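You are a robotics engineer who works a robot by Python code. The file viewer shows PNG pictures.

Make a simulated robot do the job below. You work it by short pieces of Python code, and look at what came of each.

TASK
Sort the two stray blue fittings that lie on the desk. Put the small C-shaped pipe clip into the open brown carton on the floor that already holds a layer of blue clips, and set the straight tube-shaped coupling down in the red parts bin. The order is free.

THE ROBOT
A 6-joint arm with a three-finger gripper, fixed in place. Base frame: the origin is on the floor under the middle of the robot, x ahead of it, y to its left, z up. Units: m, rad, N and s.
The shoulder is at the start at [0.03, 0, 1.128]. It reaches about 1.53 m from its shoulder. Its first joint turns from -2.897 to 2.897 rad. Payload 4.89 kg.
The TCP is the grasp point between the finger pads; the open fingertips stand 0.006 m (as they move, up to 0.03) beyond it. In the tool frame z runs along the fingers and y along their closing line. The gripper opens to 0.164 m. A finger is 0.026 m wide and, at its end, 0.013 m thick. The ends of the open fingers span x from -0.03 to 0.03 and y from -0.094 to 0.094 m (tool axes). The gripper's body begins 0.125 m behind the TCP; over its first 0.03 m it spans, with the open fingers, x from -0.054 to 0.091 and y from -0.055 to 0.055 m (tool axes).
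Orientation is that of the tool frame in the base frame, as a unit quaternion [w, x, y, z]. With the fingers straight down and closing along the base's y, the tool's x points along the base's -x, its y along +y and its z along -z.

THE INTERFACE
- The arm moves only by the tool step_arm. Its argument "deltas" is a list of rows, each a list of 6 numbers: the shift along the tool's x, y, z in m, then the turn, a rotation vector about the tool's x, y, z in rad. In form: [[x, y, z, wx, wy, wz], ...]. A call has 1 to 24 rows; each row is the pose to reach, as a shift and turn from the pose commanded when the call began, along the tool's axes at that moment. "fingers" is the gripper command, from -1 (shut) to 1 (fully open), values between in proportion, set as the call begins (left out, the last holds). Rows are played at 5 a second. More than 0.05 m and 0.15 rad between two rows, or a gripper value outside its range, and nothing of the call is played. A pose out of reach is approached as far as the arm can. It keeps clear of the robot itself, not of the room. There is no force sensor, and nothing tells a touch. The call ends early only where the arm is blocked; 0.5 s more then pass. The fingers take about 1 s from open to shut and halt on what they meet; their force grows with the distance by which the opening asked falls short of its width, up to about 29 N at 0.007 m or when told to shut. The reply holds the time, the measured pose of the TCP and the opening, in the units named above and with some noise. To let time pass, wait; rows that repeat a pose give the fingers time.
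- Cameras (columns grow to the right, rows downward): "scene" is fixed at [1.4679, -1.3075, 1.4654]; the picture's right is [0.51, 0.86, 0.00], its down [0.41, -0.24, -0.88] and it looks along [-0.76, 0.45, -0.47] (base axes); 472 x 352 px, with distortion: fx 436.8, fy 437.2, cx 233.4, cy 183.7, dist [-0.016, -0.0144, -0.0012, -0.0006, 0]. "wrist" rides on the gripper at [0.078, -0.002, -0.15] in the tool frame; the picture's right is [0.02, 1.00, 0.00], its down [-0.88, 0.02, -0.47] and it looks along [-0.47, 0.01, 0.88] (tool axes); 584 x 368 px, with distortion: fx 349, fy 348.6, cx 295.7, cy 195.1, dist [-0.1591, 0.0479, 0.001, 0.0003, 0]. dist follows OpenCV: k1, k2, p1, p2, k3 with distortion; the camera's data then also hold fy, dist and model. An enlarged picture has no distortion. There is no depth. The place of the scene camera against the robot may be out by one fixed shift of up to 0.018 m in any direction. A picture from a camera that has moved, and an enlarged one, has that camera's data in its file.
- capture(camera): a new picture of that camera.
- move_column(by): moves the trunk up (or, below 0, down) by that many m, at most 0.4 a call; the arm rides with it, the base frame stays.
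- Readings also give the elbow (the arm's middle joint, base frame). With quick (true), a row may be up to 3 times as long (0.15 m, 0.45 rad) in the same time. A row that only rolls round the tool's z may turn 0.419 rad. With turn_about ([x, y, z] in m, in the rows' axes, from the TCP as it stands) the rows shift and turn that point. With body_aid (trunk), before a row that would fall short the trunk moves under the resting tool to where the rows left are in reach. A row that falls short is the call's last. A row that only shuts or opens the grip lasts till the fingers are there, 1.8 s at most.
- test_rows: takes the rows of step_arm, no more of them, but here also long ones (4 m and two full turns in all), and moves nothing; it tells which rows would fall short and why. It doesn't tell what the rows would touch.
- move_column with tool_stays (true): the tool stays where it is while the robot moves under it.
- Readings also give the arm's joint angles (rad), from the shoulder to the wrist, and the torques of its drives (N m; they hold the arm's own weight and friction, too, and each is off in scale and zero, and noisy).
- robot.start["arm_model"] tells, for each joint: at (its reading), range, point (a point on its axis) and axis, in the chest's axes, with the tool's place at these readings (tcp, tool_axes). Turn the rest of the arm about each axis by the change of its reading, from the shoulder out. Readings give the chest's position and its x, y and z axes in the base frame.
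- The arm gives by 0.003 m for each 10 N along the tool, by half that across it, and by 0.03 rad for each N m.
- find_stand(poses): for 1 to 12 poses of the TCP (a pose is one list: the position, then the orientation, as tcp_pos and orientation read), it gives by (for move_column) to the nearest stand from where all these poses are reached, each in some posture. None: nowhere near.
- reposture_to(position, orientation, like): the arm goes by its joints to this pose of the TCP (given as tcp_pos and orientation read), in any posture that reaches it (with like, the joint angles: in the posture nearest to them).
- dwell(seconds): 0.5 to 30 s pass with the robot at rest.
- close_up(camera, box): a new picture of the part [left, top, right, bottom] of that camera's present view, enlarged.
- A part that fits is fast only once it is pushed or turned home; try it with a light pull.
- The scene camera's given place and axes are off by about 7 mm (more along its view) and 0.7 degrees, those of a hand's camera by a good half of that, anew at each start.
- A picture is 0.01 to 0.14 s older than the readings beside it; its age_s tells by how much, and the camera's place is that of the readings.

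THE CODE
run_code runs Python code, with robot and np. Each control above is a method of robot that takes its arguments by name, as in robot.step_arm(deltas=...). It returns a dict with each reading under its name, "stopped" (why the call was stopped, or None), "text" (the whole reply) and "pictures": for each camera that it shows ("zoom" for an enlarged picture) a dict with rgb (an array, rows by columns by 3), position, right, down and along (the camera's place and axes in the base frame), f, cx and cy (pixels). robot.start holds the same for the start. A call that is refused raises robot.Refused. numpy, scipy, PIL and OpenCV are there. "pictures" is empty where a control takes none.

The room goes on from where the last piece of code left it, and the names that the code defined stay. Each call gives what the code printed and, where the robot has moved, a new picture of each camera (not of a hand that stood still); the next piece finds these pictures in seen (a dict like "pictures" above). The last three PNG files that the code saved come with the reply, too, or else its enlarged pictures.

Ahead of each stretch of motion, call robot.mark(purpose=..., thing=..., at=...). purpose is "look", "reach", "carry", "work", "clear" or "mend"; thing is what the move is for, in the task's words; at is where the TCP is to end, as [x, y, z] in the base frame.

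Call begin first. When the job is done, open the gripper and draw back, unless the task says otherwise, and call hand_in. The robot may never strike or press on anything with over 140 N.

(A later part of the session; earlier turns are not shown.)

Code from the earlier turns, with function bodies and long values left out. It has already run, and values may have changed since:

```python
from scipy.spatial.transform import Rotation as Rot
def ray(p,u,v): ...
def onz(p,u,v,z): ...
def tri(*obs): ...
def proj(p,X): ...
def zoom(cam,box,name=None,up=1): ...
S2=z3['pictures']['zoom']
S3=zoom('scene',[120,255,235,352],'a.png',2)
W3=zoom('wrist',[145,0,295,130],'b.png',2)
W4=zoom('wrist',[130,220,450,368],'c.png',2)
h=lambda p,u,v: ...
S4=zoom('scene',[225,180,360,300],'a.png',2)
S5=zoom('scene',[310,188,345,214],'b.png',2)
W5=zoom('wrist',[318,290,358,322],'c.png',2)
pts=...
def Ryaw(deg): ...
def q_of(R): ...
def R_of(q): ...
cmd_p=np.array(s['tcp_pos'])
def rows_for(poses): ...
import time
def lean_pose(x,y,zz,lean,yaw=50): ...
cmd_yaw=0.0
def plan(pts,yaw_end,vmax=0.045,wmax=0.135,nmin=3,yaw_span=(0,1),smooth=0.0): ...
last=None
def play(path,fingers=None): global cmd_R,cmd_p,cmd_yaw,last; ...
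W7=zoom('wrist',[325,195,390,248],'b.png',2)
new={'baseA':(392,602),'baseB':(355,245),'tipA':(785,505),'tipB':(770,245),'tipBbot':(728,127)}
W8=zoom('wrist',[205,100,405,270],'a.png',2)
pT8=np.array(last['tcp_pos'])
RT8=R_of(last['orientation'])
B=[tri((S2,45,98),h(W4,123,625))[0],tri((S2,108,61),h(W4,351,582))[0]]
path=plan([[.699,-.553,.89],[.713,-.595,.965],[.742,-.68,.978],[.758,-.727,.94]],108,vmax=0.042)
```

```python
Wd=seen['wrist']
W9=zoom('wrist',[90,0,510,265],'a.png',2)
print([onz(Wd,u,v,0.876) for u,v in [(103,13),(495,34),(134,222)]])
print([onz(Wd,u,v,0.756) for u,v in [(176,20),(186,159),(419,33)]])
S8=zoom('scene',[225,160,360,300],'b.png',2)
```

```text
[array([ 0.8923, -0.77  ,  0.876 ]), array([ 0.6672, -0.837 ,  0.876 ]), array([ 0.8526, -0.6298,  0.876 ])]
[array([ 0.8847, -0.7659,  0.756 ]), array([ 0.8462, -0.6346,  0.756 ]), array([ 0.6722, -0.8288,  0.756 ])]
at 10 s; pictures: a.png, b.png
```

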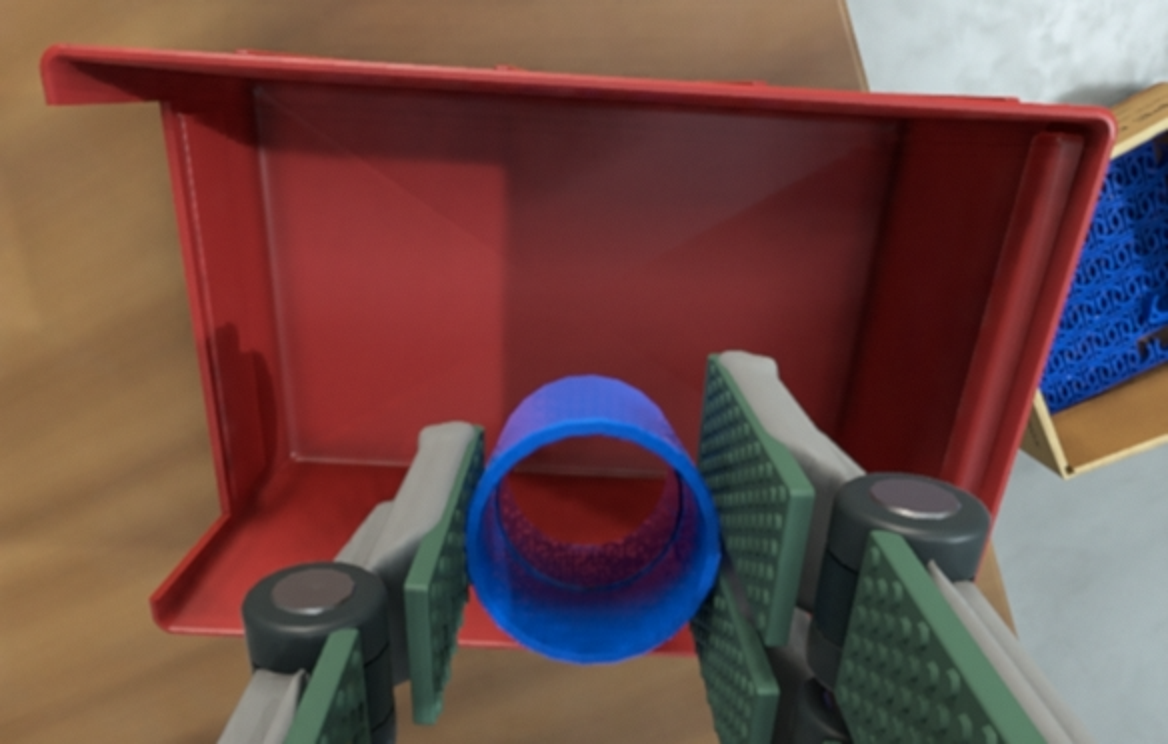

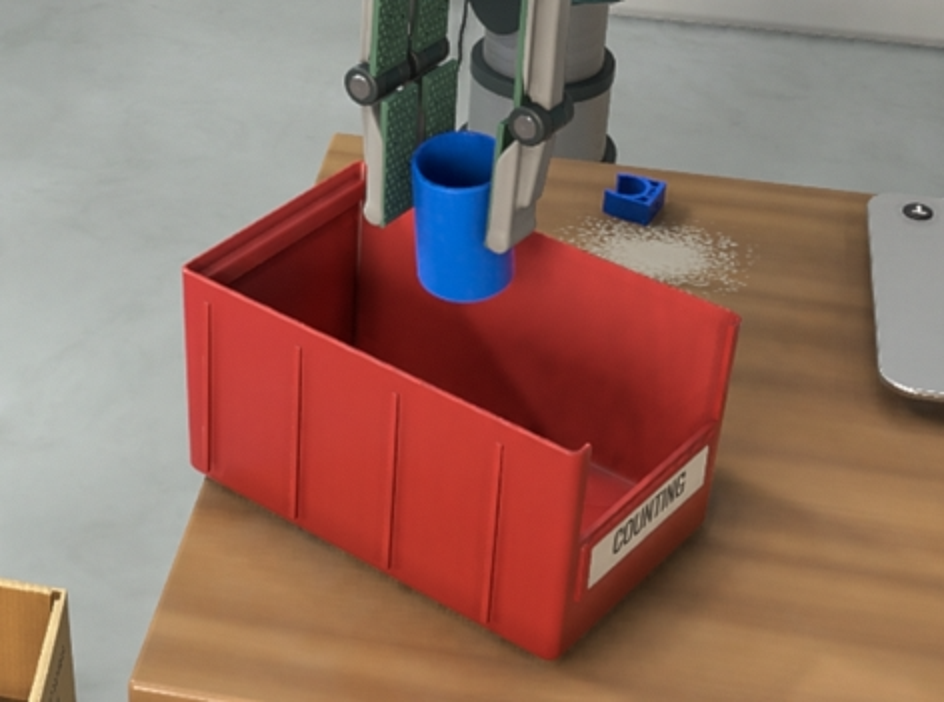

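```python
robot.mark(purpose='carry',thing='straight tube-shaped coupling',at=[.76,-.731,.8135])
path=plan([[.76,-.731,.8135]],108,vmax=0.03,nmin=7)
print(np.array([p for p,y in path])[:,2])
r=play(path)
W10=zoom('wrist',[205,100,405,270],'a.png',2)
```

```text
[0.9343 0.9174 0.8907 0.8626 0.8359 0.8191 0.8135]
clock: 11.6
tcp_pos: [0.7576, -0.7289, 0.8217]
orientation: [0.002, 0.81, -0.587, 0.0]
gripper_width: 0.0463
joint angles: [0.785, 0.995, 0.0, 2.227, -0.003, 1.571, -2.672]
joint torques: [1.83, -38.84, 0.12, -12.69, -0.62, -0.85, 0.07]
elbow: [0.3829, -0.3527, 1.4483]
joints allow a turn about the tool's z of: [5.585, -0.349]
trunk travel left (down, up): [-0.175, 0.215]
chest position: [-0.0004, 0.0005, 1.1282]
chest axes: [[1.0, 0.0, 0.0005], [0.0, 1.0, -0.0005], [-0.0005, 0.0005, 1.0]]
at 12 s; pictures: scene, wrist, a.png
```

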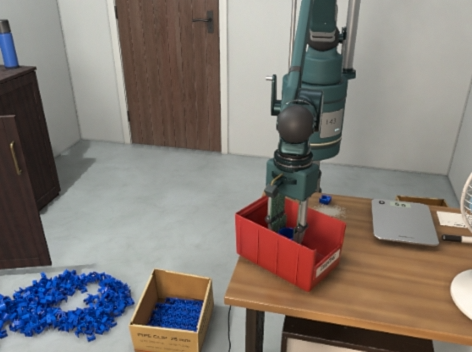

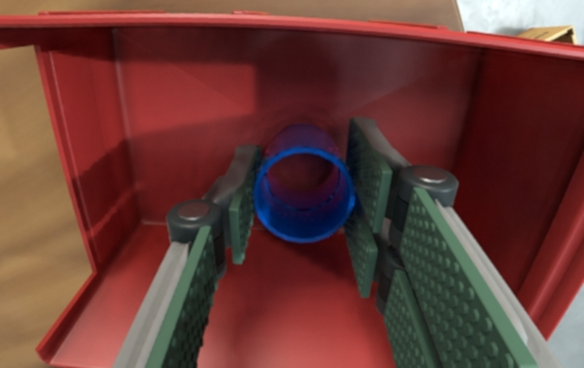

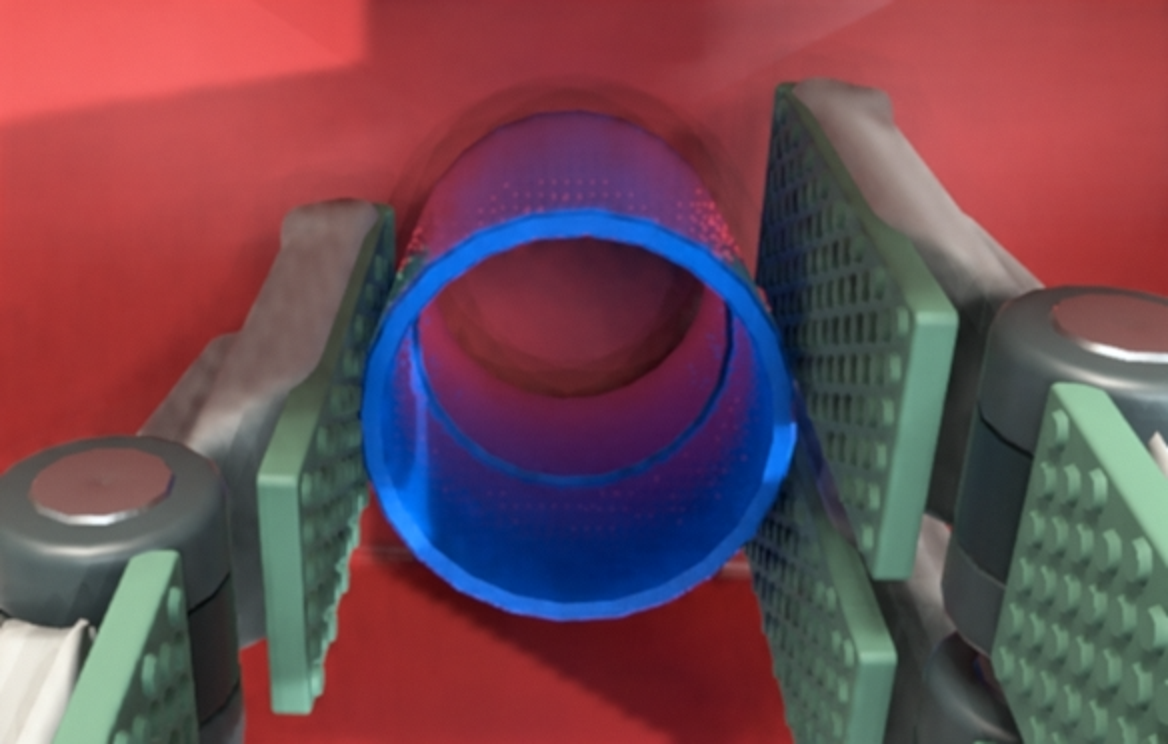

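```python
from scipy.optimize import least_squares
def fit_tube(p,pT,RT,top,botedge,bot_inner):
    def circ(c,a,r):
        e1=np.cross(a,[0,1,0]);e1/=np.linalg.norm(e1);e2=np.cross(a,e1)
        t=np.linspace(0,2*np.pi,720)
        return (proj(p,pT+RT.apply(c+r*(np.outer(np.cos(t),e1)+np.outer(np.sin(t),e2))))+.5)*2-.5
    def f(x):
        c=x[:3];a=np.array([np.sin(x[3]),0,np.cos(x[3])])
        T=circ(c,a,.0239);Bo=circ(c+a*.07,a,.0239);Bi=circ(c+a*.07,a,.0207)
        return [T[:,0].min()-top[0],T[:,0].max()-top[1],T[:,1].min()-top[2],T[:,1].max()-top[3],Bo[:,1].min()-botedge,Bi[:,1].max()-bot_inner]
    r=least_squares(f,[0,0,-.012,0],diff_step=None,x_scale=[.001,.001,.001,.02]);return r.x,r.fun
print(fit_tube(W8,pT8,RT8,(366,807,250,637),67,353))
pT10=np.array(last['tcp_pos']);RT10=R_of(last['orientation'])
print(fit_tube(W10,pT10,RT10,(361,796,209,619),111,397))
```

```text
(array([-0.0013,  0.0051, -0.0104, -0.0043]), array([-0.8756,  0.8738,  0.0961, -0.331 ,  1.3474, -1.1828]))
(array([ 0.0012,  0.0048, -0.0068, -0.1478]), array([-0.4479,  0.4478, -0.0913,  0.0485,  1.0683, -1.0692]))
at 12 s; pictures: none, as the robot has not moved
```

```python
robot.mark(purpose='clear',thing='straight tube-shaped coupling',at=[.7585,-.7297,.821])
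r=play([(np.array([.7585,-.7297,.8205]),108),(np.array([.7585,-.7297,.821]),108),(np.array([.7585,-.7297,.821]),108)],fingers=-0.1)
```

```text
clock: 12.3
tcp_pos: [0.7574, -0.7299, 0.8223]
orientation: [0.002, 0.81, -0.587, 0.0]
gripper_width: 0.0736
joint angles: [0.785, 0.991, 0.0, 2.225, -0.002, 1.571, -2.672]
joint torques: [0.44, -45.59, 0.06, -17.6, -0.29, 0.01, 0.09]
elbow: [0.3828, -0.3527, 1.4523]
joints allow a turn about the tool's z of: [5.585, -0.349]
trunk travel left (down, up): [-0.175, 0.215]
chest position: [0.0001, -0.0, 1.1279]
chest axes: [[1.0, 0.0, 0.0], [0.0, 1.0, 0.0], [0.0, 0.0, 1.0]]
at 12 s; pictures: scene, wrist
```

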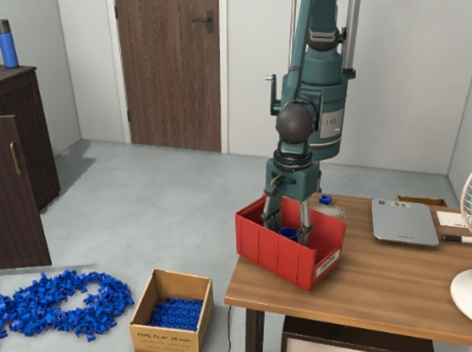

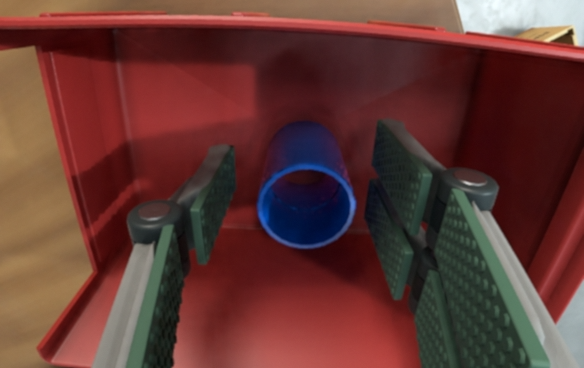

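```python
robot.mark(purpose='clear',thing='straight tube-shaped coupling',at=[.745,-.71,.94])
path=plan([[.757,-.728,.885],[.738,-.695,.945],[.665,-.57,.94],[.603,-.463,.885],[.595,-.450,.84]],118,vmax=0.043,yaw_span=(0.3,0.9))
print(np.array([np.r_[p,y] for p,y in path]))
robot.mark(purpose='reach',thing='small C-shaped pipe clip',at=[.595,-.450,.788])
r=play(path)
We=seen.get('wrist')
```

```text
[[  0.7585  -0.7297   0.8293 108.    ]
 [  0.7581  -0.7293   0.854  108.    ]
 [  0.7564  -0.727    0.8927 108.    ]
 [  0.748   -0.7125   0.9297 108.    ]
 [  0.7306  -0.6823   0.9449 108.4455]
 [  0.71    -0.647    0.944  109.8945]
 [  0.6894  -0.6117   0.9426 111.3435]
 [  0.6688  -0.5765   0.9405 112.7924]
 [  0.6486  -0.5416   0.9345 114.2414]
 [  0.6293  -0.5081   0.9213 115.6904]
 [  0.6115  -0.4774   0.9012 117.1393]
 [  0.5993  -0.457    0.8714 118.    ]
 [  0.5958  -0.4512   0.848  118.    ]
 [  0.595   -0.45     0.84   118.    ]]
clock: 15.5
tcp_pos: [0.596, -0.4486, 0.8419]
orientation: [0.002, 0.856, -0.517, 0.001]
gripper_width: 0.0736
joint angles: [0.67, 0.621, 0.0, 2.611, -0.002, 1.569, -2.726]
joint torques: [1.03, -31.09, 0.12, -11.22, -0.22, 0.12, 0.05]
elbow: [0.301, -0.216, 1.6113]
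joints allow a turn about the tool's z of: [5.585, -0.175]
trunk travel left (down, up): [-0.175, 0.215]
chest position: [-0.0, 0.0001, 1.128]
chest axes: [[1.0, 0.0, 0.0001], [0.0, 1.0, -0.0001], [-0.0001, 0.0001, 1.0]]
at 15 s; pictures: scene, wrist
```

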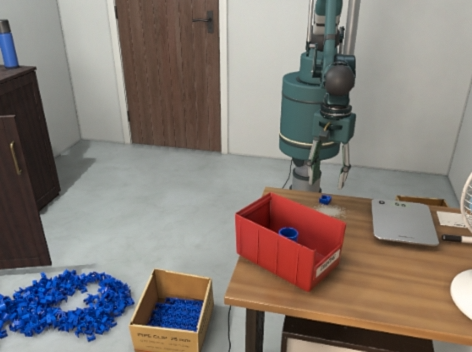

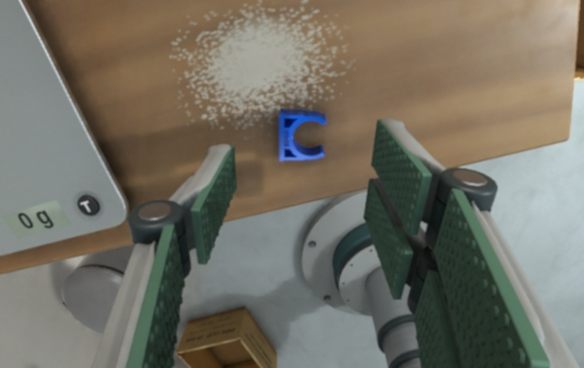

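```python
W11=zoom('wrist',[265,100,345,170],'a.png',2)
W12=zoom('wrist',[185,100,445,300],'b.png',2)
S9=zoom('scene',[295,155,365,215],'c.png',2)
pT11=np.array(last['tcp_pos']);RT11=R_of(last['orientation'])
```

```text
at 15 s; pictures: a.png, b.png, c.png
```

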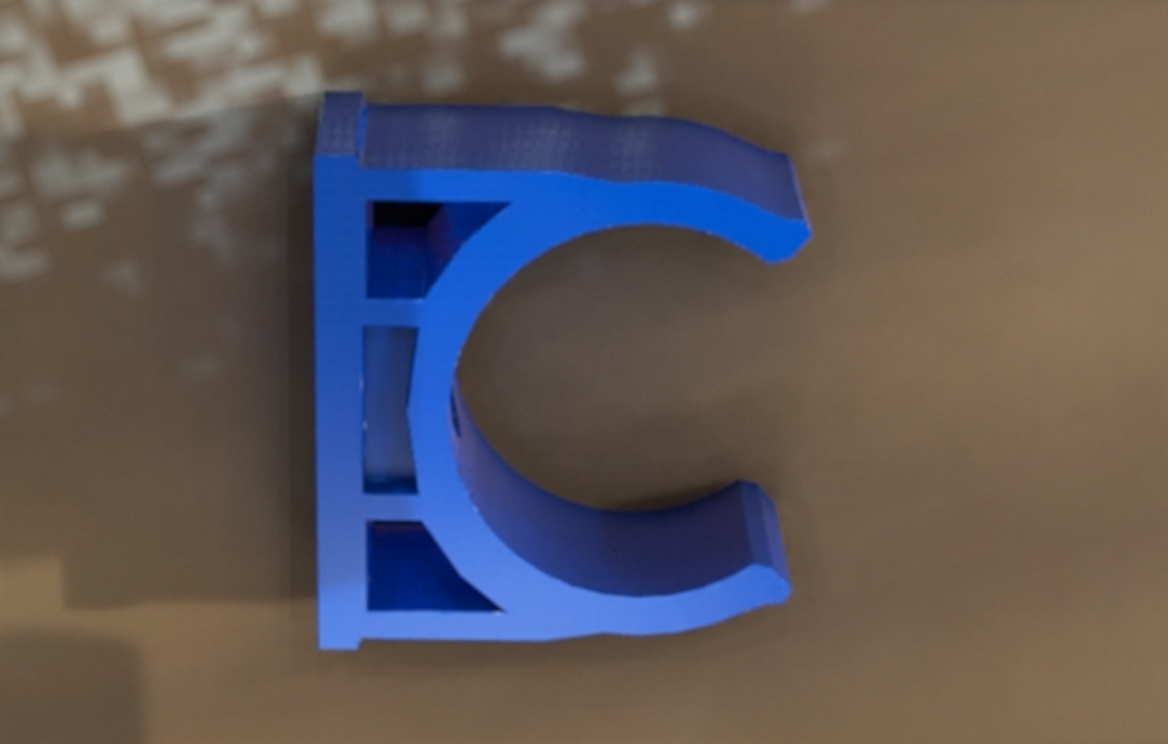

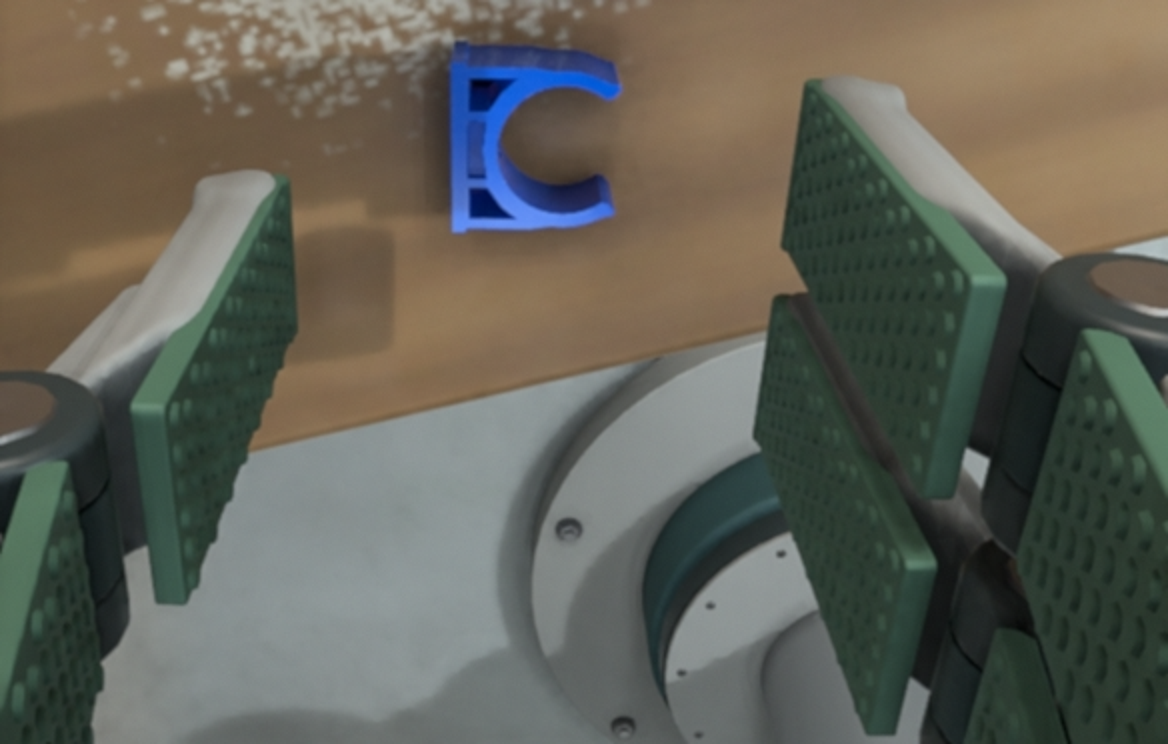

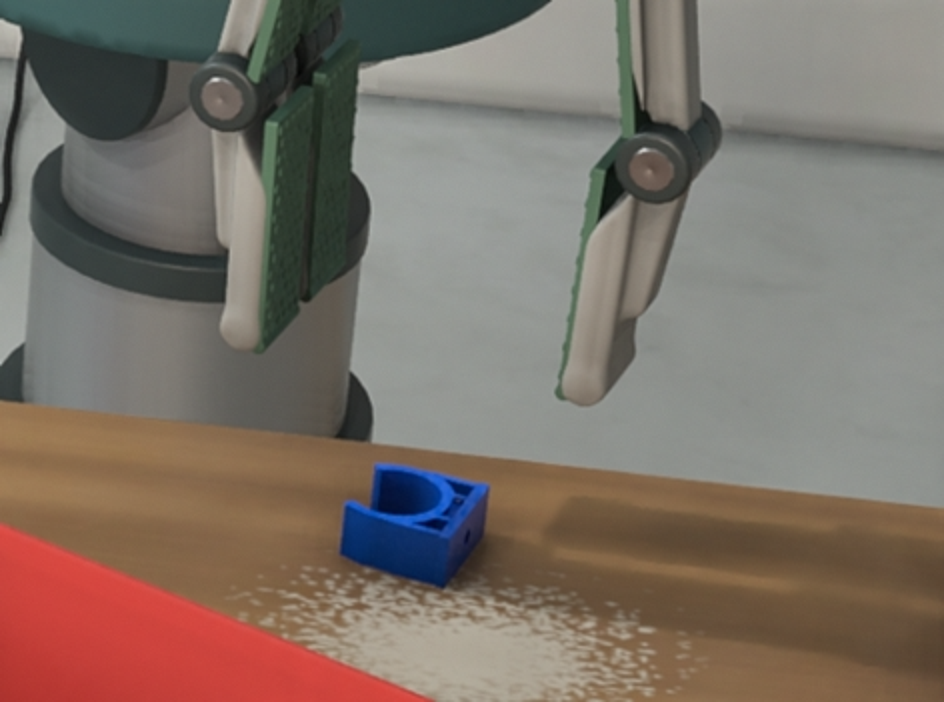

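```python
def adj(p,x,wrist):
    q=dict(p);M=np.stack([p['right'],p['down'],p['along']],1)
    q['position']=np.array(p['position'])+M@x[:3]
    M2=M@Rot.from_rotvec(x[3:6]).as_matrix()
    q['right'],q['down'],q['along']=M2.T
    return q
new11={'baseA':(319,649),'baseB':(314,155),'tipA':(789,592),'tipB':(809,232),'tipBbot':(788,154),'baseBbot':(325,92)}
new['baseBbot']=(330,140)
s9={'baseA':(489,486),'baseB':(450,542),'tipA':(377,465),'tipB':(347,502),'tipBbot':(341,553),'baseBbot':(444,587)}
names=list(new11)
obs=[]
for i,k in enumerate(names):
    obs+= [(i,W11,new11[k],1),(i,W7,new[k],1),(i,S9,s9[k],0)]
    if k in pts: obs+=[(i,W5,pts[k][1],1),(i,S5,pts[k][0],0)]
extra=[[(S3,(122,508),0),(W3,(253,439),1)],[(S3,(620,561),0),(W3,(613,722),1),],[(S3,(718,166),0),(W3,(914,331),1)],
       [(S4,(137,196),0),(W4,(123,625),1),(W9,(1112,112),1)],[(W9,(257,88),1),(W4,(315,660),1)]]
X0=[tri(*[h(p,*uv) for j,p,uv,w in obs if j==i])[0] for i in range(len(names))]
for e in extra:
    obs+=[(len(X0),p,uv,w) for p,uv,w in e];X0.append(tri(*[h(p,*uv) for p,uv,w in e])[0])
pad=[((.013,-1),W12,(289,178),1),((-.013,-1),W12,(297,331),1),((.03,1),W12,(806,81),1),((.004,1),W12,(782,246),1),((-.004,1),W12,(774,297),1),((-.03,1),W12,(754,438),1),((.03,1),S9,(264,351),0),((.013,-1),S9,(556,397),0)]
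def perp(p,uv,X):
    o,d=ray(*h(p,*uv));v=X-o;return v-d*(v@d)
def F(x):
    cw,cs,zt,hw=x[:6],x[6:12],x[12],x[13];X=x[14:].reshape(-1,3)
    r=[cw[:3]/.003,cw[3:]/.006,cs[:3]/.012,cs[3:]/.01,[(hw-.0368)/.001]]
    for i,p,uv,w in obs:
        q=adj(p,cw if w else cs,w);dist=np.linalg.norm(X[i]-p['position'])
        r.append(perp(q,uv,X[i])/((0.0005+0.0012*dist if w else 0.0006)*(1 if i<len(names) else 2.5)))
    for (xx,sg),p,uv,w in pad:
        r.append(perp(adj(p,cw if w else cs,w),uv,pT11+RT11.apply([xx,sg*hw,zt]))/(0.0006 if w else 0.001))
    return np.concatenate(r)
sol=least_squares(F,np.r_[np.zeros(12),.028,.0368,np.ravel(X0)],x_scale=1e-3)
cw,cs=sol.x[:6],sol.x[6:12];X=sol.x[14:].reshape(-1,3)
cov=np.linalg.inv(sol.jac.T@sol.jac);sd=np.sqrt(np.diag(cov))
print('cost',sol.cost,'cw',cw,'cs',cs,'zt',sol.x[12],sd[12],'hw',sol.x[13]);print(X);print(sd[14:].reshape(-1,3)[:6])
print('in tool',RT11.inv().apply(X[:6]-pT11))
c=X[:4].mean(0);dv=(X[2]+X[3]-X[0]-X[1]);print(c,np.degrees(np.arctan2(dv[1],dv[0]))-90+360)
```

```text
cost 8.592550049324121 cw [-0.0049 -0.001  -0.0006 -0.0062  0.0031 -0.0063] cs [-0.0082  0.0026 -0.0046 -0.001   0.0066  0.0023] zt 0.021959315863188344 0.0033052788636221513 hw 0.03703463540939593
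[[ 0.6015 -0.4294  0.7726]
 [ 0.6173 -0.4577  0.772 ]
 [ 0.5769 -0.4477  0.7726]
 [ 0.5884 -0.4685  0.7727]
 [ 0.5886 -0.469   0.7569]
 [ 0.6172 -0.4579  0.7576]
 [ 0.1939 -1.0265  0.1649]
 [ 0.3698 -0.8122  0.1681]
 [ 0.1181 -0.615   0.1682]
 [ 0.6755 -0.8339  0.8804]
 [ 0.8851 -0.7631  0.7641]]
[[0.0007 0.0008 0.0035]
 [0.0006 0.0007 0.0035]
 [0.0007 0.0007 0.0036]
 [0.0007 0.0007 0.0035]
 [0.0007 0.0007 0.0035]
 [0.0007 0.0008 0.0035]]
in tool [[-0.0147 -0.014   0.0692]
 [ 0.0177 -0.0147  0.07  ]
 [-0.0099  0.0163  0.0693]
 [ 0.0138  0.0158  0.0693]
 [ 0.0143  0.0158  0.0851]
 [ 0.0178 -0.0146  0.0844]]
[ 0.596  -0.4508  0.7725] 118.55908383971158
at 15 s; pictures: none, as the robot has not moved
```

```python
g=np.zeros(len(sol.x));g[12]=1;g[14+4*3+2]=1;print('gap sd',np.sqrt(g@cov@g))
robot.mark(purpose='reach',thing='small C-shaped pipe clip',at=[.5955,-.4515,.785])
r=play(plan([[.5955,-.4515,.785]],118.5,vmax=0.022,nmin=4))
S10=zoom('scene',[300,175,355,220],'a.png',2)
W13=zoom('wrist',[205,100,405,270],'b.png',2)
```

```text
gap sd 0.0012468762403026956
clock: 16.6
tcp_pos: [0.5968, -0.4507, 0.7862]
orientation: [0.0, 0.859, -0.512, 0.0]
gripper_width: 0.0736
joint angles: [0.672, 0.712, 0.0, 2.697, 0.0, 1.571, -2.738]
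joint torques: [0.52, -32.59, 0.26, -9.64, -0.36, 0.11, 0.1]
elbow: [0.3336, -0.2404, 1.5763]
joints allow a turn about the tool's z of: [5.76, -0.175]
trunk travel left (down, up): [-0.175, 0.215]
chest position: [0.0001, 0.0001, 1.128]
chest axes: [[1.0, 0.0, 0.0], [0.0, 1.0, -0.0001], [0.0, 0.0001, 1.0]]
at 17 s; pictures: scene, wrist, a.png, b.png
```

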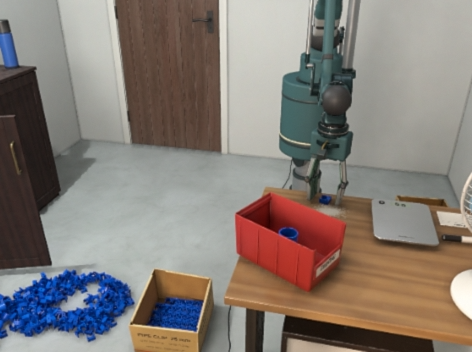

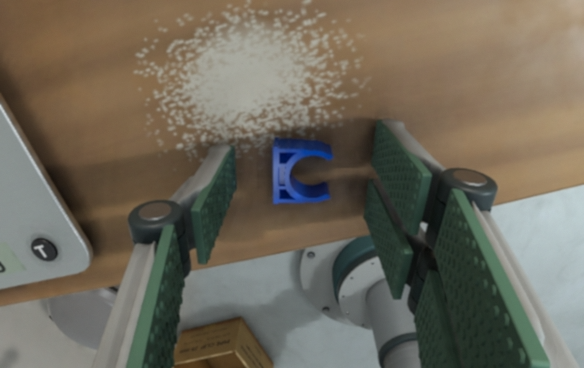

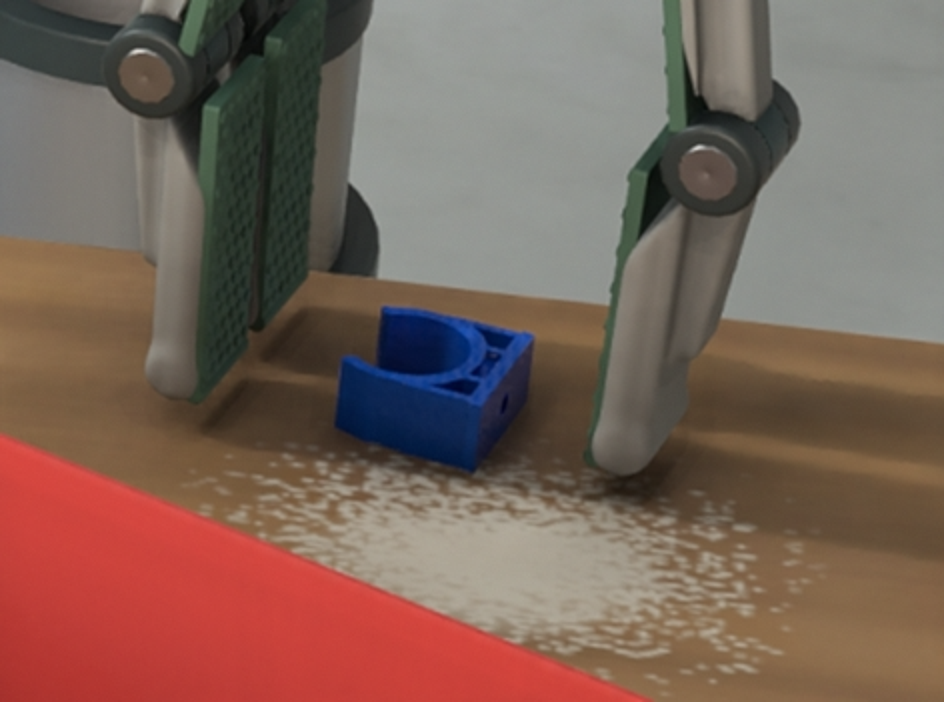

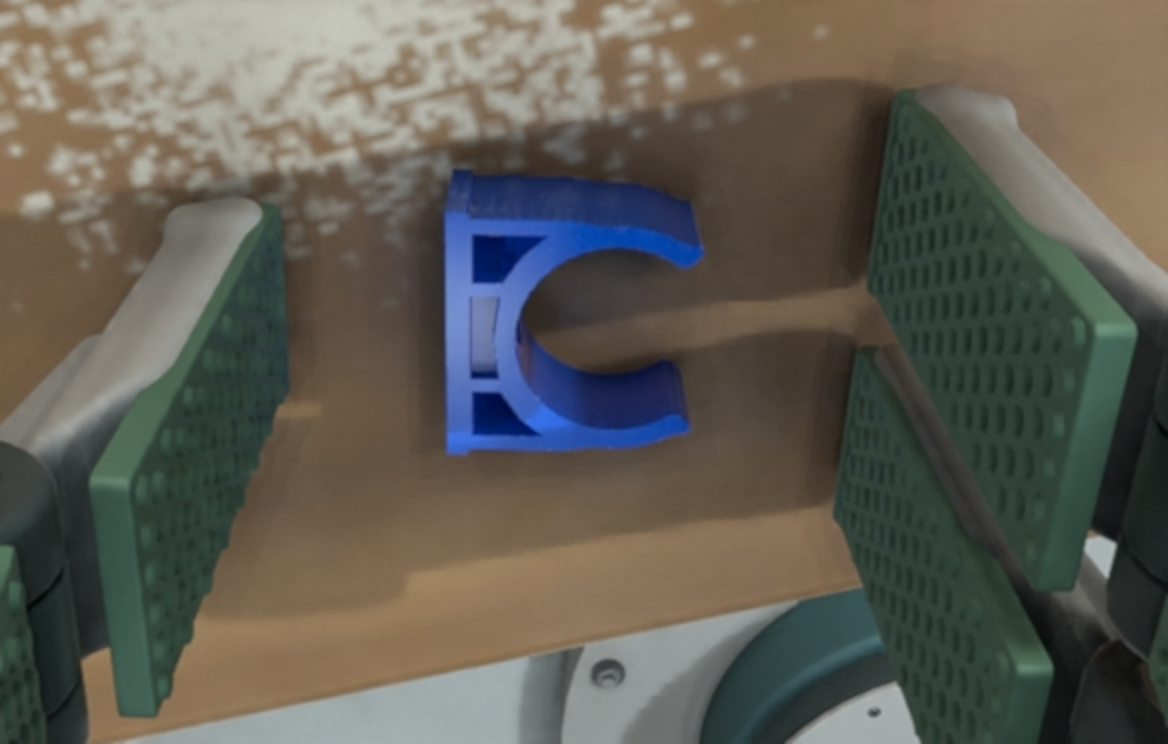

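```python
pg=np.array([.5955,-.4515,.782])
r=play([(pg,118.5)]*5,fingers=-0.70)
S11=zoom('scene',[300,175,355,220],'a.png',2)
W14=zoom('wrist',[205,100,405,270],'b.png',2)
```

```text
clock: 17.9
tcp_pos: [0.5964, -0.4511, 0.7829]
orientation: [0.0, 0.859, -0.512, 0.0]
gripper_width: 0.0311
joint angles: [0.672, 0.717, 0.0, 2.7, 0.0, 1.571, -2.738]
joint torques: [0.73, -32.14, 0.09, -9.57, -0.34, 0.11, 0.07]
elbow: [0.3367, -0.2445, 1.5757]
joints allow a turn about the tool's z of: [5.76, -0.175]
trunk travel left (down, up): [-0.175, 0.215]
chest position: [0.0001, -0.0, 1.128]
chest axes: [[1.0, 0.0, 0.0], [0.0, 1.0, 0.0], [0.0, 0.0, 1.0]]
at 18 s; pictures: scene, wrist, a.png, b.png
```

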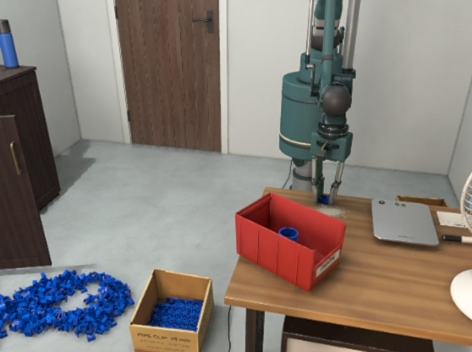

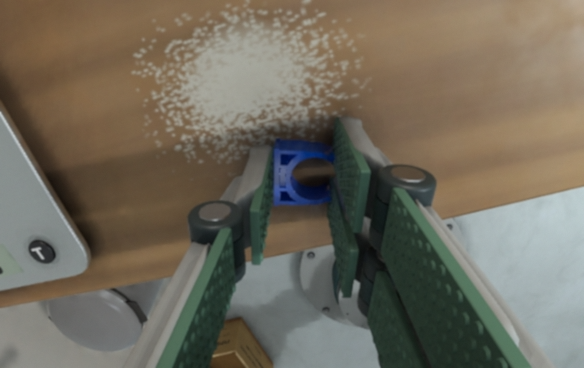

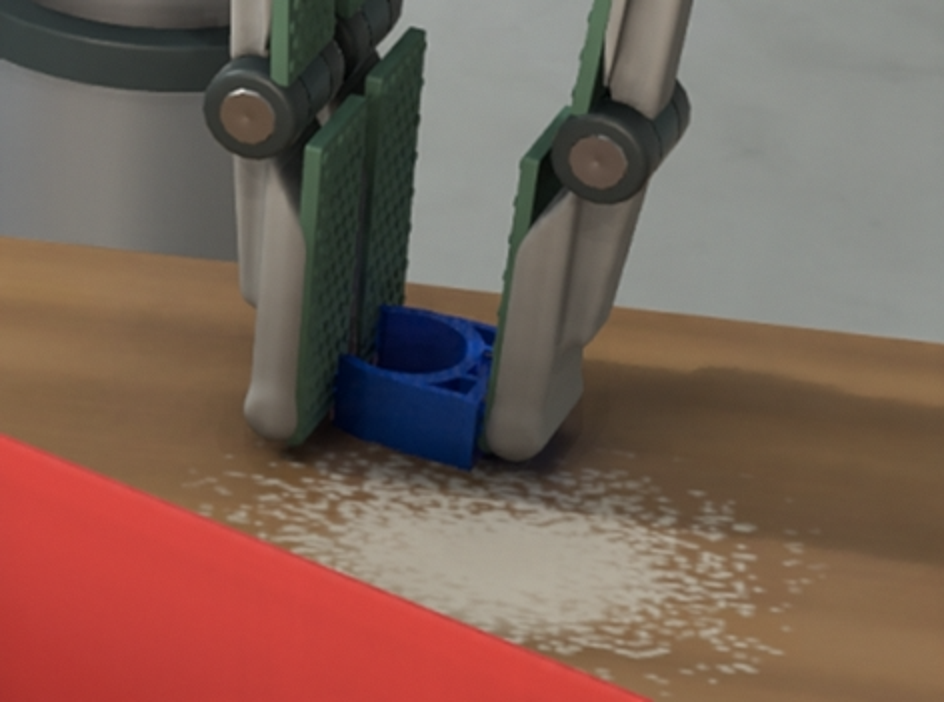

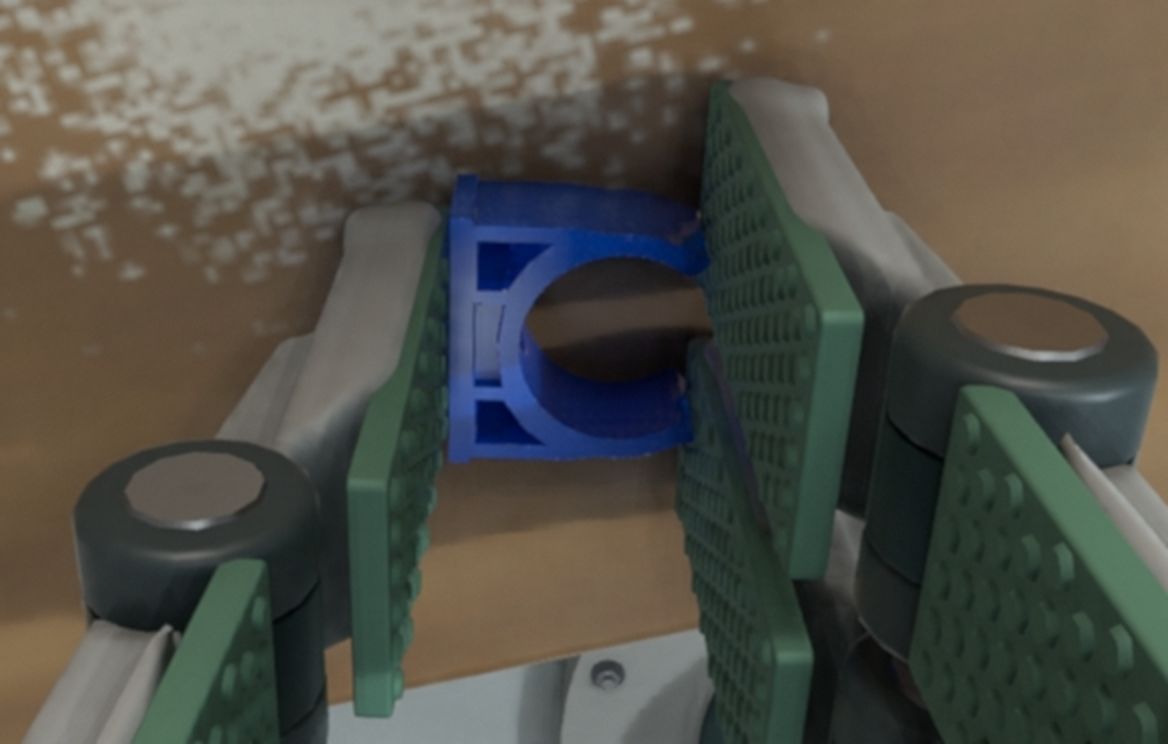

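```python
az=np.arctan2(-.821,.156-.03)
def ok(p,R=None):
    t=robot.test_rows(deltas=rows_for([([.3,-.7,.8],Ryaw(90)),([p[0],p[1],.5],Ryaw(72)),(p,R or Ryaw(72))]))['text']
    return t.startswith('every'),t
for rr in (.79,.805,.82,.835,.85):
    x,y=.03+rr*np.cos(az),rr*np.sin(az)
    lo,hi=.3,.45
    for i in range(6):
        m=(lo+hi)/2;o,t=ok([x,y,m])
        if o: hi=m
        else: lo=m;tt=t
    print(rr,round(x,3),round(y,3),round(hi,3),tt[:110])
```

```text
0.79 0.15 -0.781 0.45 would fall short: row 3 (row 3: joint 3 at its end (1 is at the shoulder); short by 0.028 m and 0.0 rad; the l
0.805 0.152 -0.796 0.422 would fall short: row 3 (row 3: joint 3 at its end (1 is at the shoulder); short by 0.008 m and 0.0 rad; anoth
0.82 0.154 -0.811 0.359 would fall short: row 3 (row 3: joint 2, 3 at its end (1 is at the shoulder); short by 0.005 m and 0.0 rad; th
0.835 0.157 -0.825 0.363 would fall short: row 3 (row 3: joint 2, 3 at its end (1 is at the shoulder); short by 0.004 m and 0.0 rad; th
0.85 0.159 -0.84 0.368 would fall short: row 3 (row 3: joint 2 at its end (1 is at the shoulder); short by 0.004 m and 0.0 rad; the l
at 18 s; pictures: scene, wrist
```

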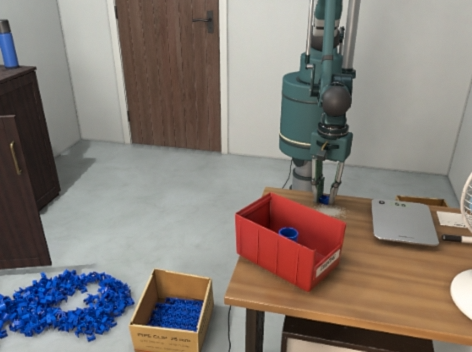

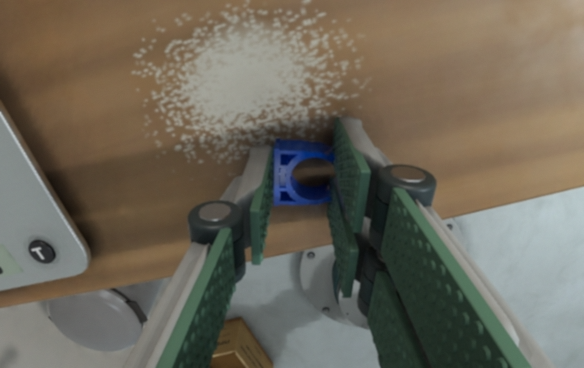

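```python
path=plan([[.585,-.462,.828],[.50,-.54,.85],[.34,-.685,.81],[.215,-.795,.64],[.16,-.822,.45],[.156,-.822,.368]],74,vmax=0.048,yaw_span=(0.05,0.8))
print(len(path));print(np.array([np.r_[p,y] for p,y in path]))
t=robot.test_rows(deltas=rows_for([(p,Ryaw(y)) for p,y in path[:24]]))['text'];print(t)
if t.startswith('every') and len(path)<=24:
    robot.mark(purpose='carry',thing='small C-shaped pipe clip',at=[.156,-.822,.193])
    r=play(path)
```

```text
22
[[  0.5947  -0.4524   0.7915 118.5   ]
 [  0.5894  -0.4577   0.8188 118.5   ]
 [  0.5624  -0.4831   0.8402 116.1054]
 [  0.5283  -0.5143   0.8478 113.063 ]
 [  0.4936  -0.5458   0.8499 110.0207]
 [  0.4591  -0.5773   0.8467 106.9783]
 [  0.4248  -0.6085   0.8399 103.936 ]
 [  0.3909  -0.6393   0.8302 100.8936]
 [  0.3573  -0.6695   0.8177  97.8513]
 [  0.3248  -0.6988   0.801   94.8089]
 [  0.2964  -0.7253   0.7749  91.7666]
 [  0.2714  -0.7487   0.7429  88.7242]
 [  0.2489  -0.7691   0.7073  85.6819]
 [  0.2283  -0.786    0.6687  82.6395]
 [  0.2096  -0.7981   0.6275  79.5972]
 [  0.1927  -0.8074   0.5848  76.5548]
 [  0.178   -0.8148   0.5409  74.    ]
 [  0.1666  -0.82     0.4958  74.    ]
 [  0.16    -0.822    0.4495  74.    ]
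 [  0.157   -0.822    0.4051  74.    ]
 [  0.1561  -0.822    0.3772  74.    ]
 [  0.156   -0.822    0.368   74.    ]]
every row is in reach
clock: 22.7
tcp_pos: [0.1539, -0.8202, 0.3704]
orientation: [0.0, -0.603, 0.797, 0.001]
gripper_width: 0.0311
joint angles: [1.421, 1.456, 0.0, 2.883, 0.0, 1.571, -2.716]
joint torques: [0.5, -40.79, 0.07, -5.75, -0.4, 0.04, 0.12]
elbow: [0.1192, -0.584, 1.1939]
joints allow a turn about the tool's z of: [5.585, -0.175]
trunk travel left (down, up): [-0.175, 0.215]
chest position: [0.0001, 0.0002, 1.1281]
chest axes: [[1.0, 0.0, 0.0], [0.0, 1.0, -0.0002], [0.0, 0.0002, 1.0]]
at 23 s; pictures: scene, wrist
```

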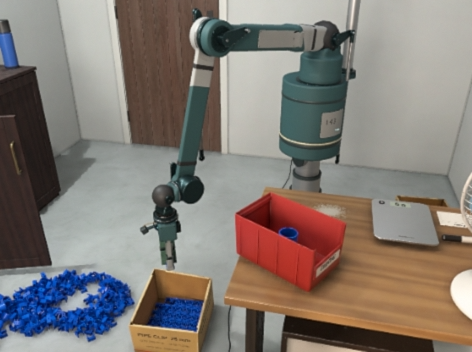

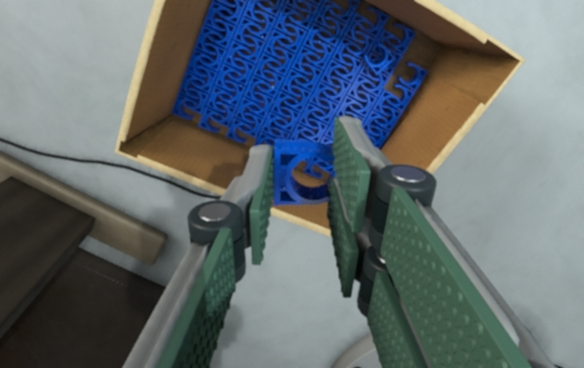

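```python
Wf=adj(seen['wrist'],cw,1)
print([onz(Wf,u,v,0.167) for u,v in [(116,151),(522,61)]], proj(Wf,[[.154,-.82,.02]]), onz(Wf,377,57,.035))
robot.mark(purpose='carry',thing='small C-shaped pipe clip',at=[.154,-.82,.195])
r=robot.move_column(by=-0.174);print(r['text']);last=r
cmd_p=cmd_p+np.array([0,0,r['chest position'][2]-1.128])
```

```text
[array([ 0.3695, -0.8158,  0.167 ]), array([-0.0779, -0.8069,  0.167 ])] [[299.2307  73.6291]] [ 0.0465 -0.8197  0.035 ]
clock: 25.1
tcp_pos: [0.1547, -0.8194, 0.1965]
orientation: [0.0, -0.603, 0.797, 0.001]
gripper_width: 0.0311
joint angles: [1.421, 1.457, 0.0, 2.883, 0.0, 1.571, -2.716]
joint torques: [1.2, -40.58, 0.18, -5.63, -0.23, 0.0, 0.04]
elbow: [0.1183, -0.5818, 1.024]
trunk travel left (down, up): [-0.001, 0.389]
chest position: [-0.0009, 0.0009, 0.9569]
chest axes: [[1.0, 0.0, 0.0], [0.0, 1.0, -0.0001], [0.0, 0.0001, 1.0]]
at 25 s; pictures: scene, wrist
```

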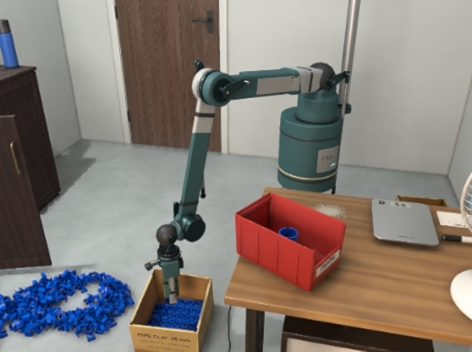

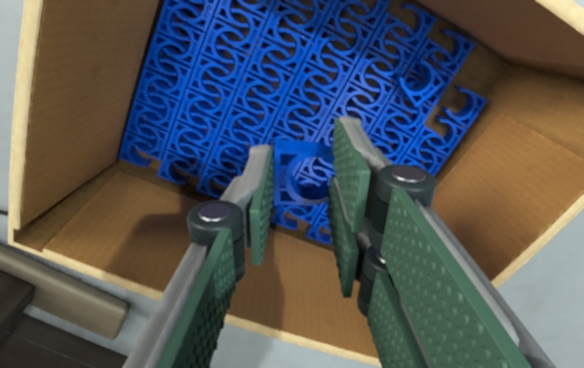

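```python
Wg=zoom('wrist',[110,0,500,250],'a.png',2)
robot.mark(purpose='clear',thing='small C-shaped pipe clip',at=[.154,-.82,.195])
r=robot.step_arm(deltas=[[0,0,0,0,0,0]],fingers=0.0);print(r['text']);last=r
time.sleep(0.8)
Wh=zoom('wrist',[110,0,500,250],'b.png',2)
Sh=zoom('scene',[120,255,235,352],'c.png',2)
```

```text
clock: 26.3
tcp_pos: [0.1546, -0.8194, 0.1961]
orientation: [0.0, -0.603, 0.797, 0.001]
gripper_width: 0.0825
joint angles: [1.421, 1.457, 0.0, 2.883, 0.0, 1.571, -2.716]
joint torques: [1.0, -41.05, 0.18, -5.65, -0.33, 0.08, 0.09]
elbow: [0.1183, -0.5818, 1.024]
joints allow a turn about the tool's z of: [5.585, -0.175]
trunk travel left (down, up): [-0.001, 0.389]
chest position: [-0.0009, 0.0008, 0.9571]
chest axes: [[1.0, 0.0, 0.0], [0.0, 1.0, 0.0], [0.0, 0.0, 1.0]]
at 26 s; pictures: scene, wrist, a.png, b.png, c.png
```

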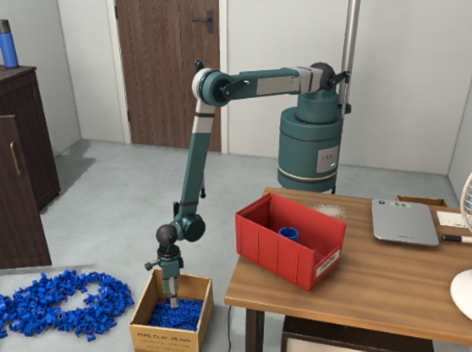

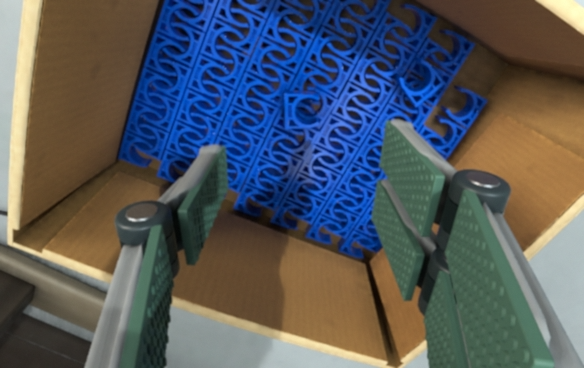

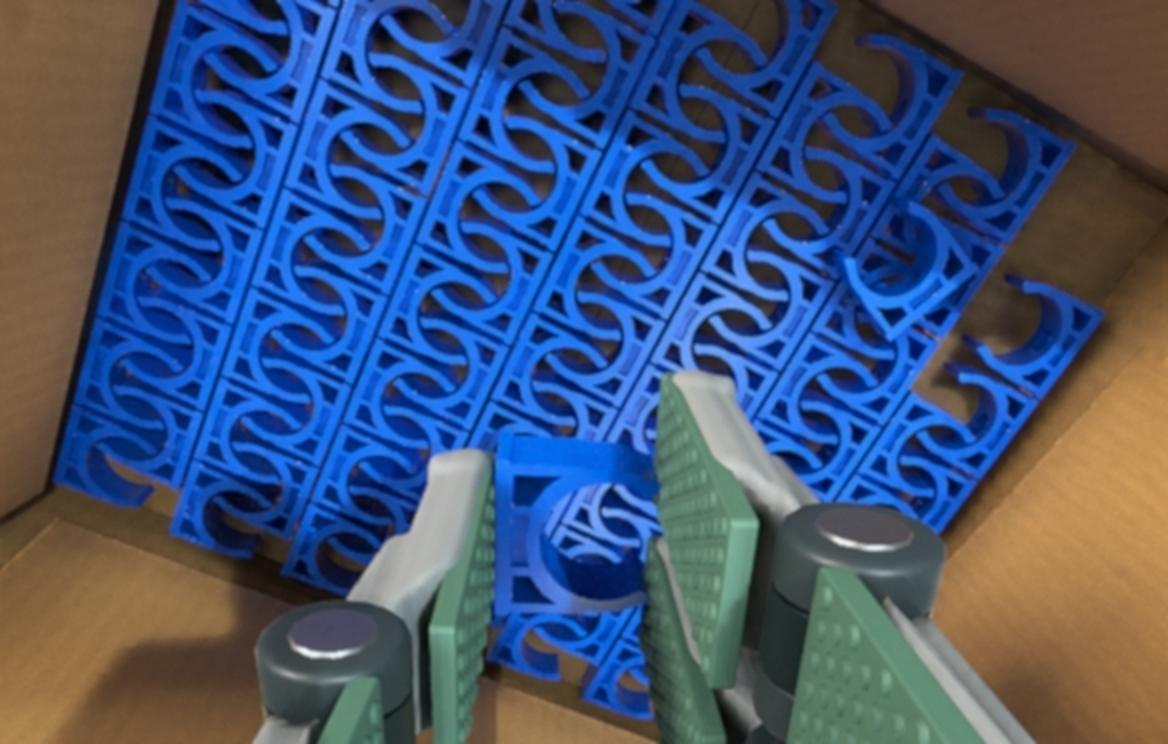

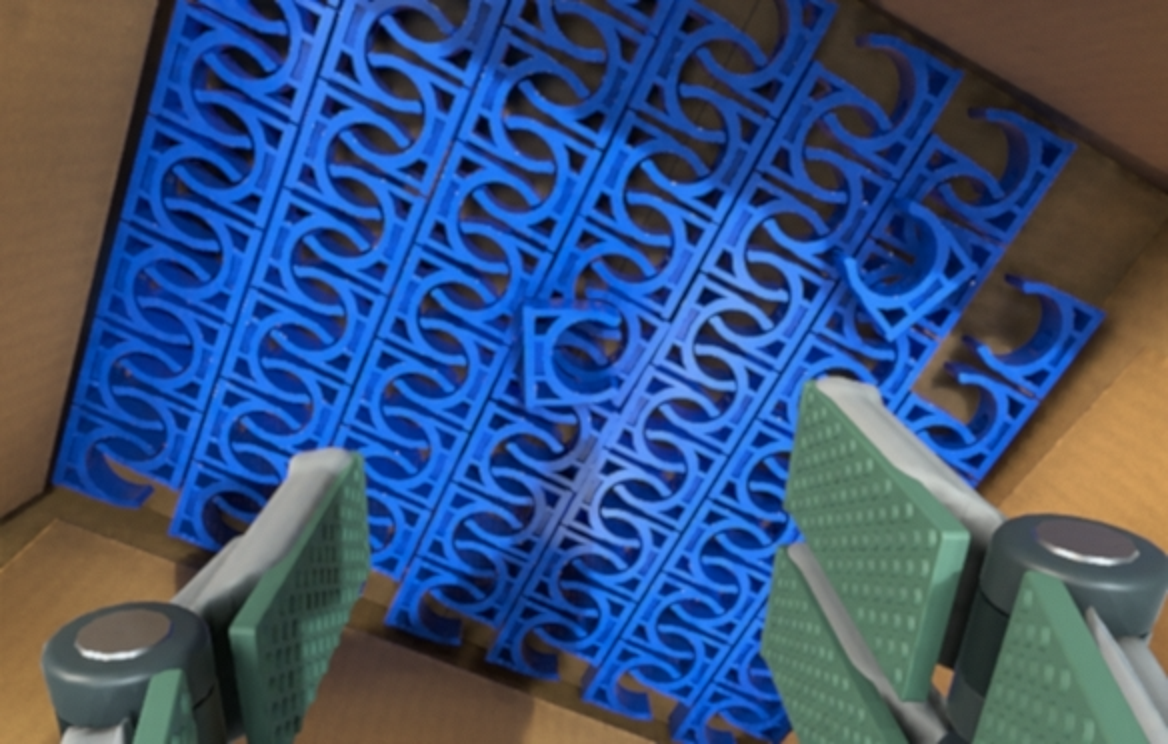

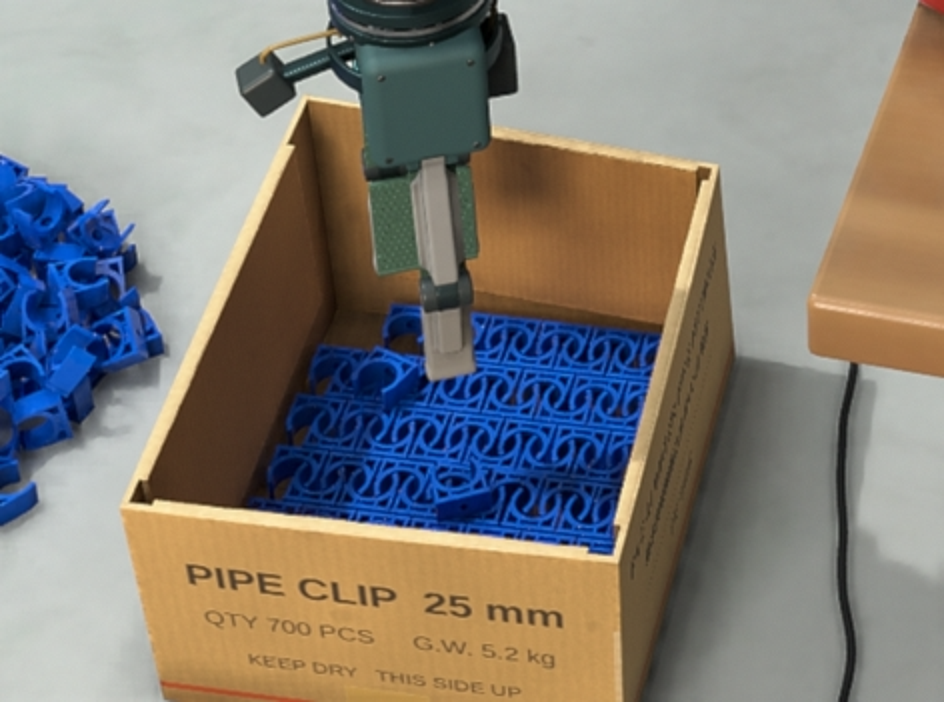

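```python
robot.mark(purpose='clear',thing='small C-shaped pipe clip',at=[.155,-.82,.40])
r=robot.step_arm(deltas=[[0,0,-d,0,0,0] for d in (.012,.042,.082,.122,.162,.192,.204)],fingers=1.0);print(r['text'])
Sh=zoom('scene',[120,255,235,352],'a.png',2)
Si=zoom('scene',[210,160,472,352],'b.png',2)
```

```text
clock: 28.1
tcp_pos: [0.1526, -0.8203, 0.3984]
orientation: [0.0, -0.603, 0.797, 0.002]
gripper_width: 0.1632
joint angles: [1.422, 1.133, 0.0, 2.78, 0.0, 1.573, -2.717]
joint torques: [1.2, -40.04, -0.01, -7.94, -0.27, 0.07, 0.07]
elbow: [0.1097, -0.5295, 1.2086]
joints allow a turn about the tool's z of: [5.585, -0.175]
trunk travel left (down, up): [-0.001, 0.389]
chest position: [-0.0009, 0.0008, 0.9571]
chest axes: [[1.0, 0.0, 0.0], [0.0, 1.0, 0.0], [0.0, 0.0, 1.0]]
at 28 s; pictures: scene, wrist, a.png, b.png
```

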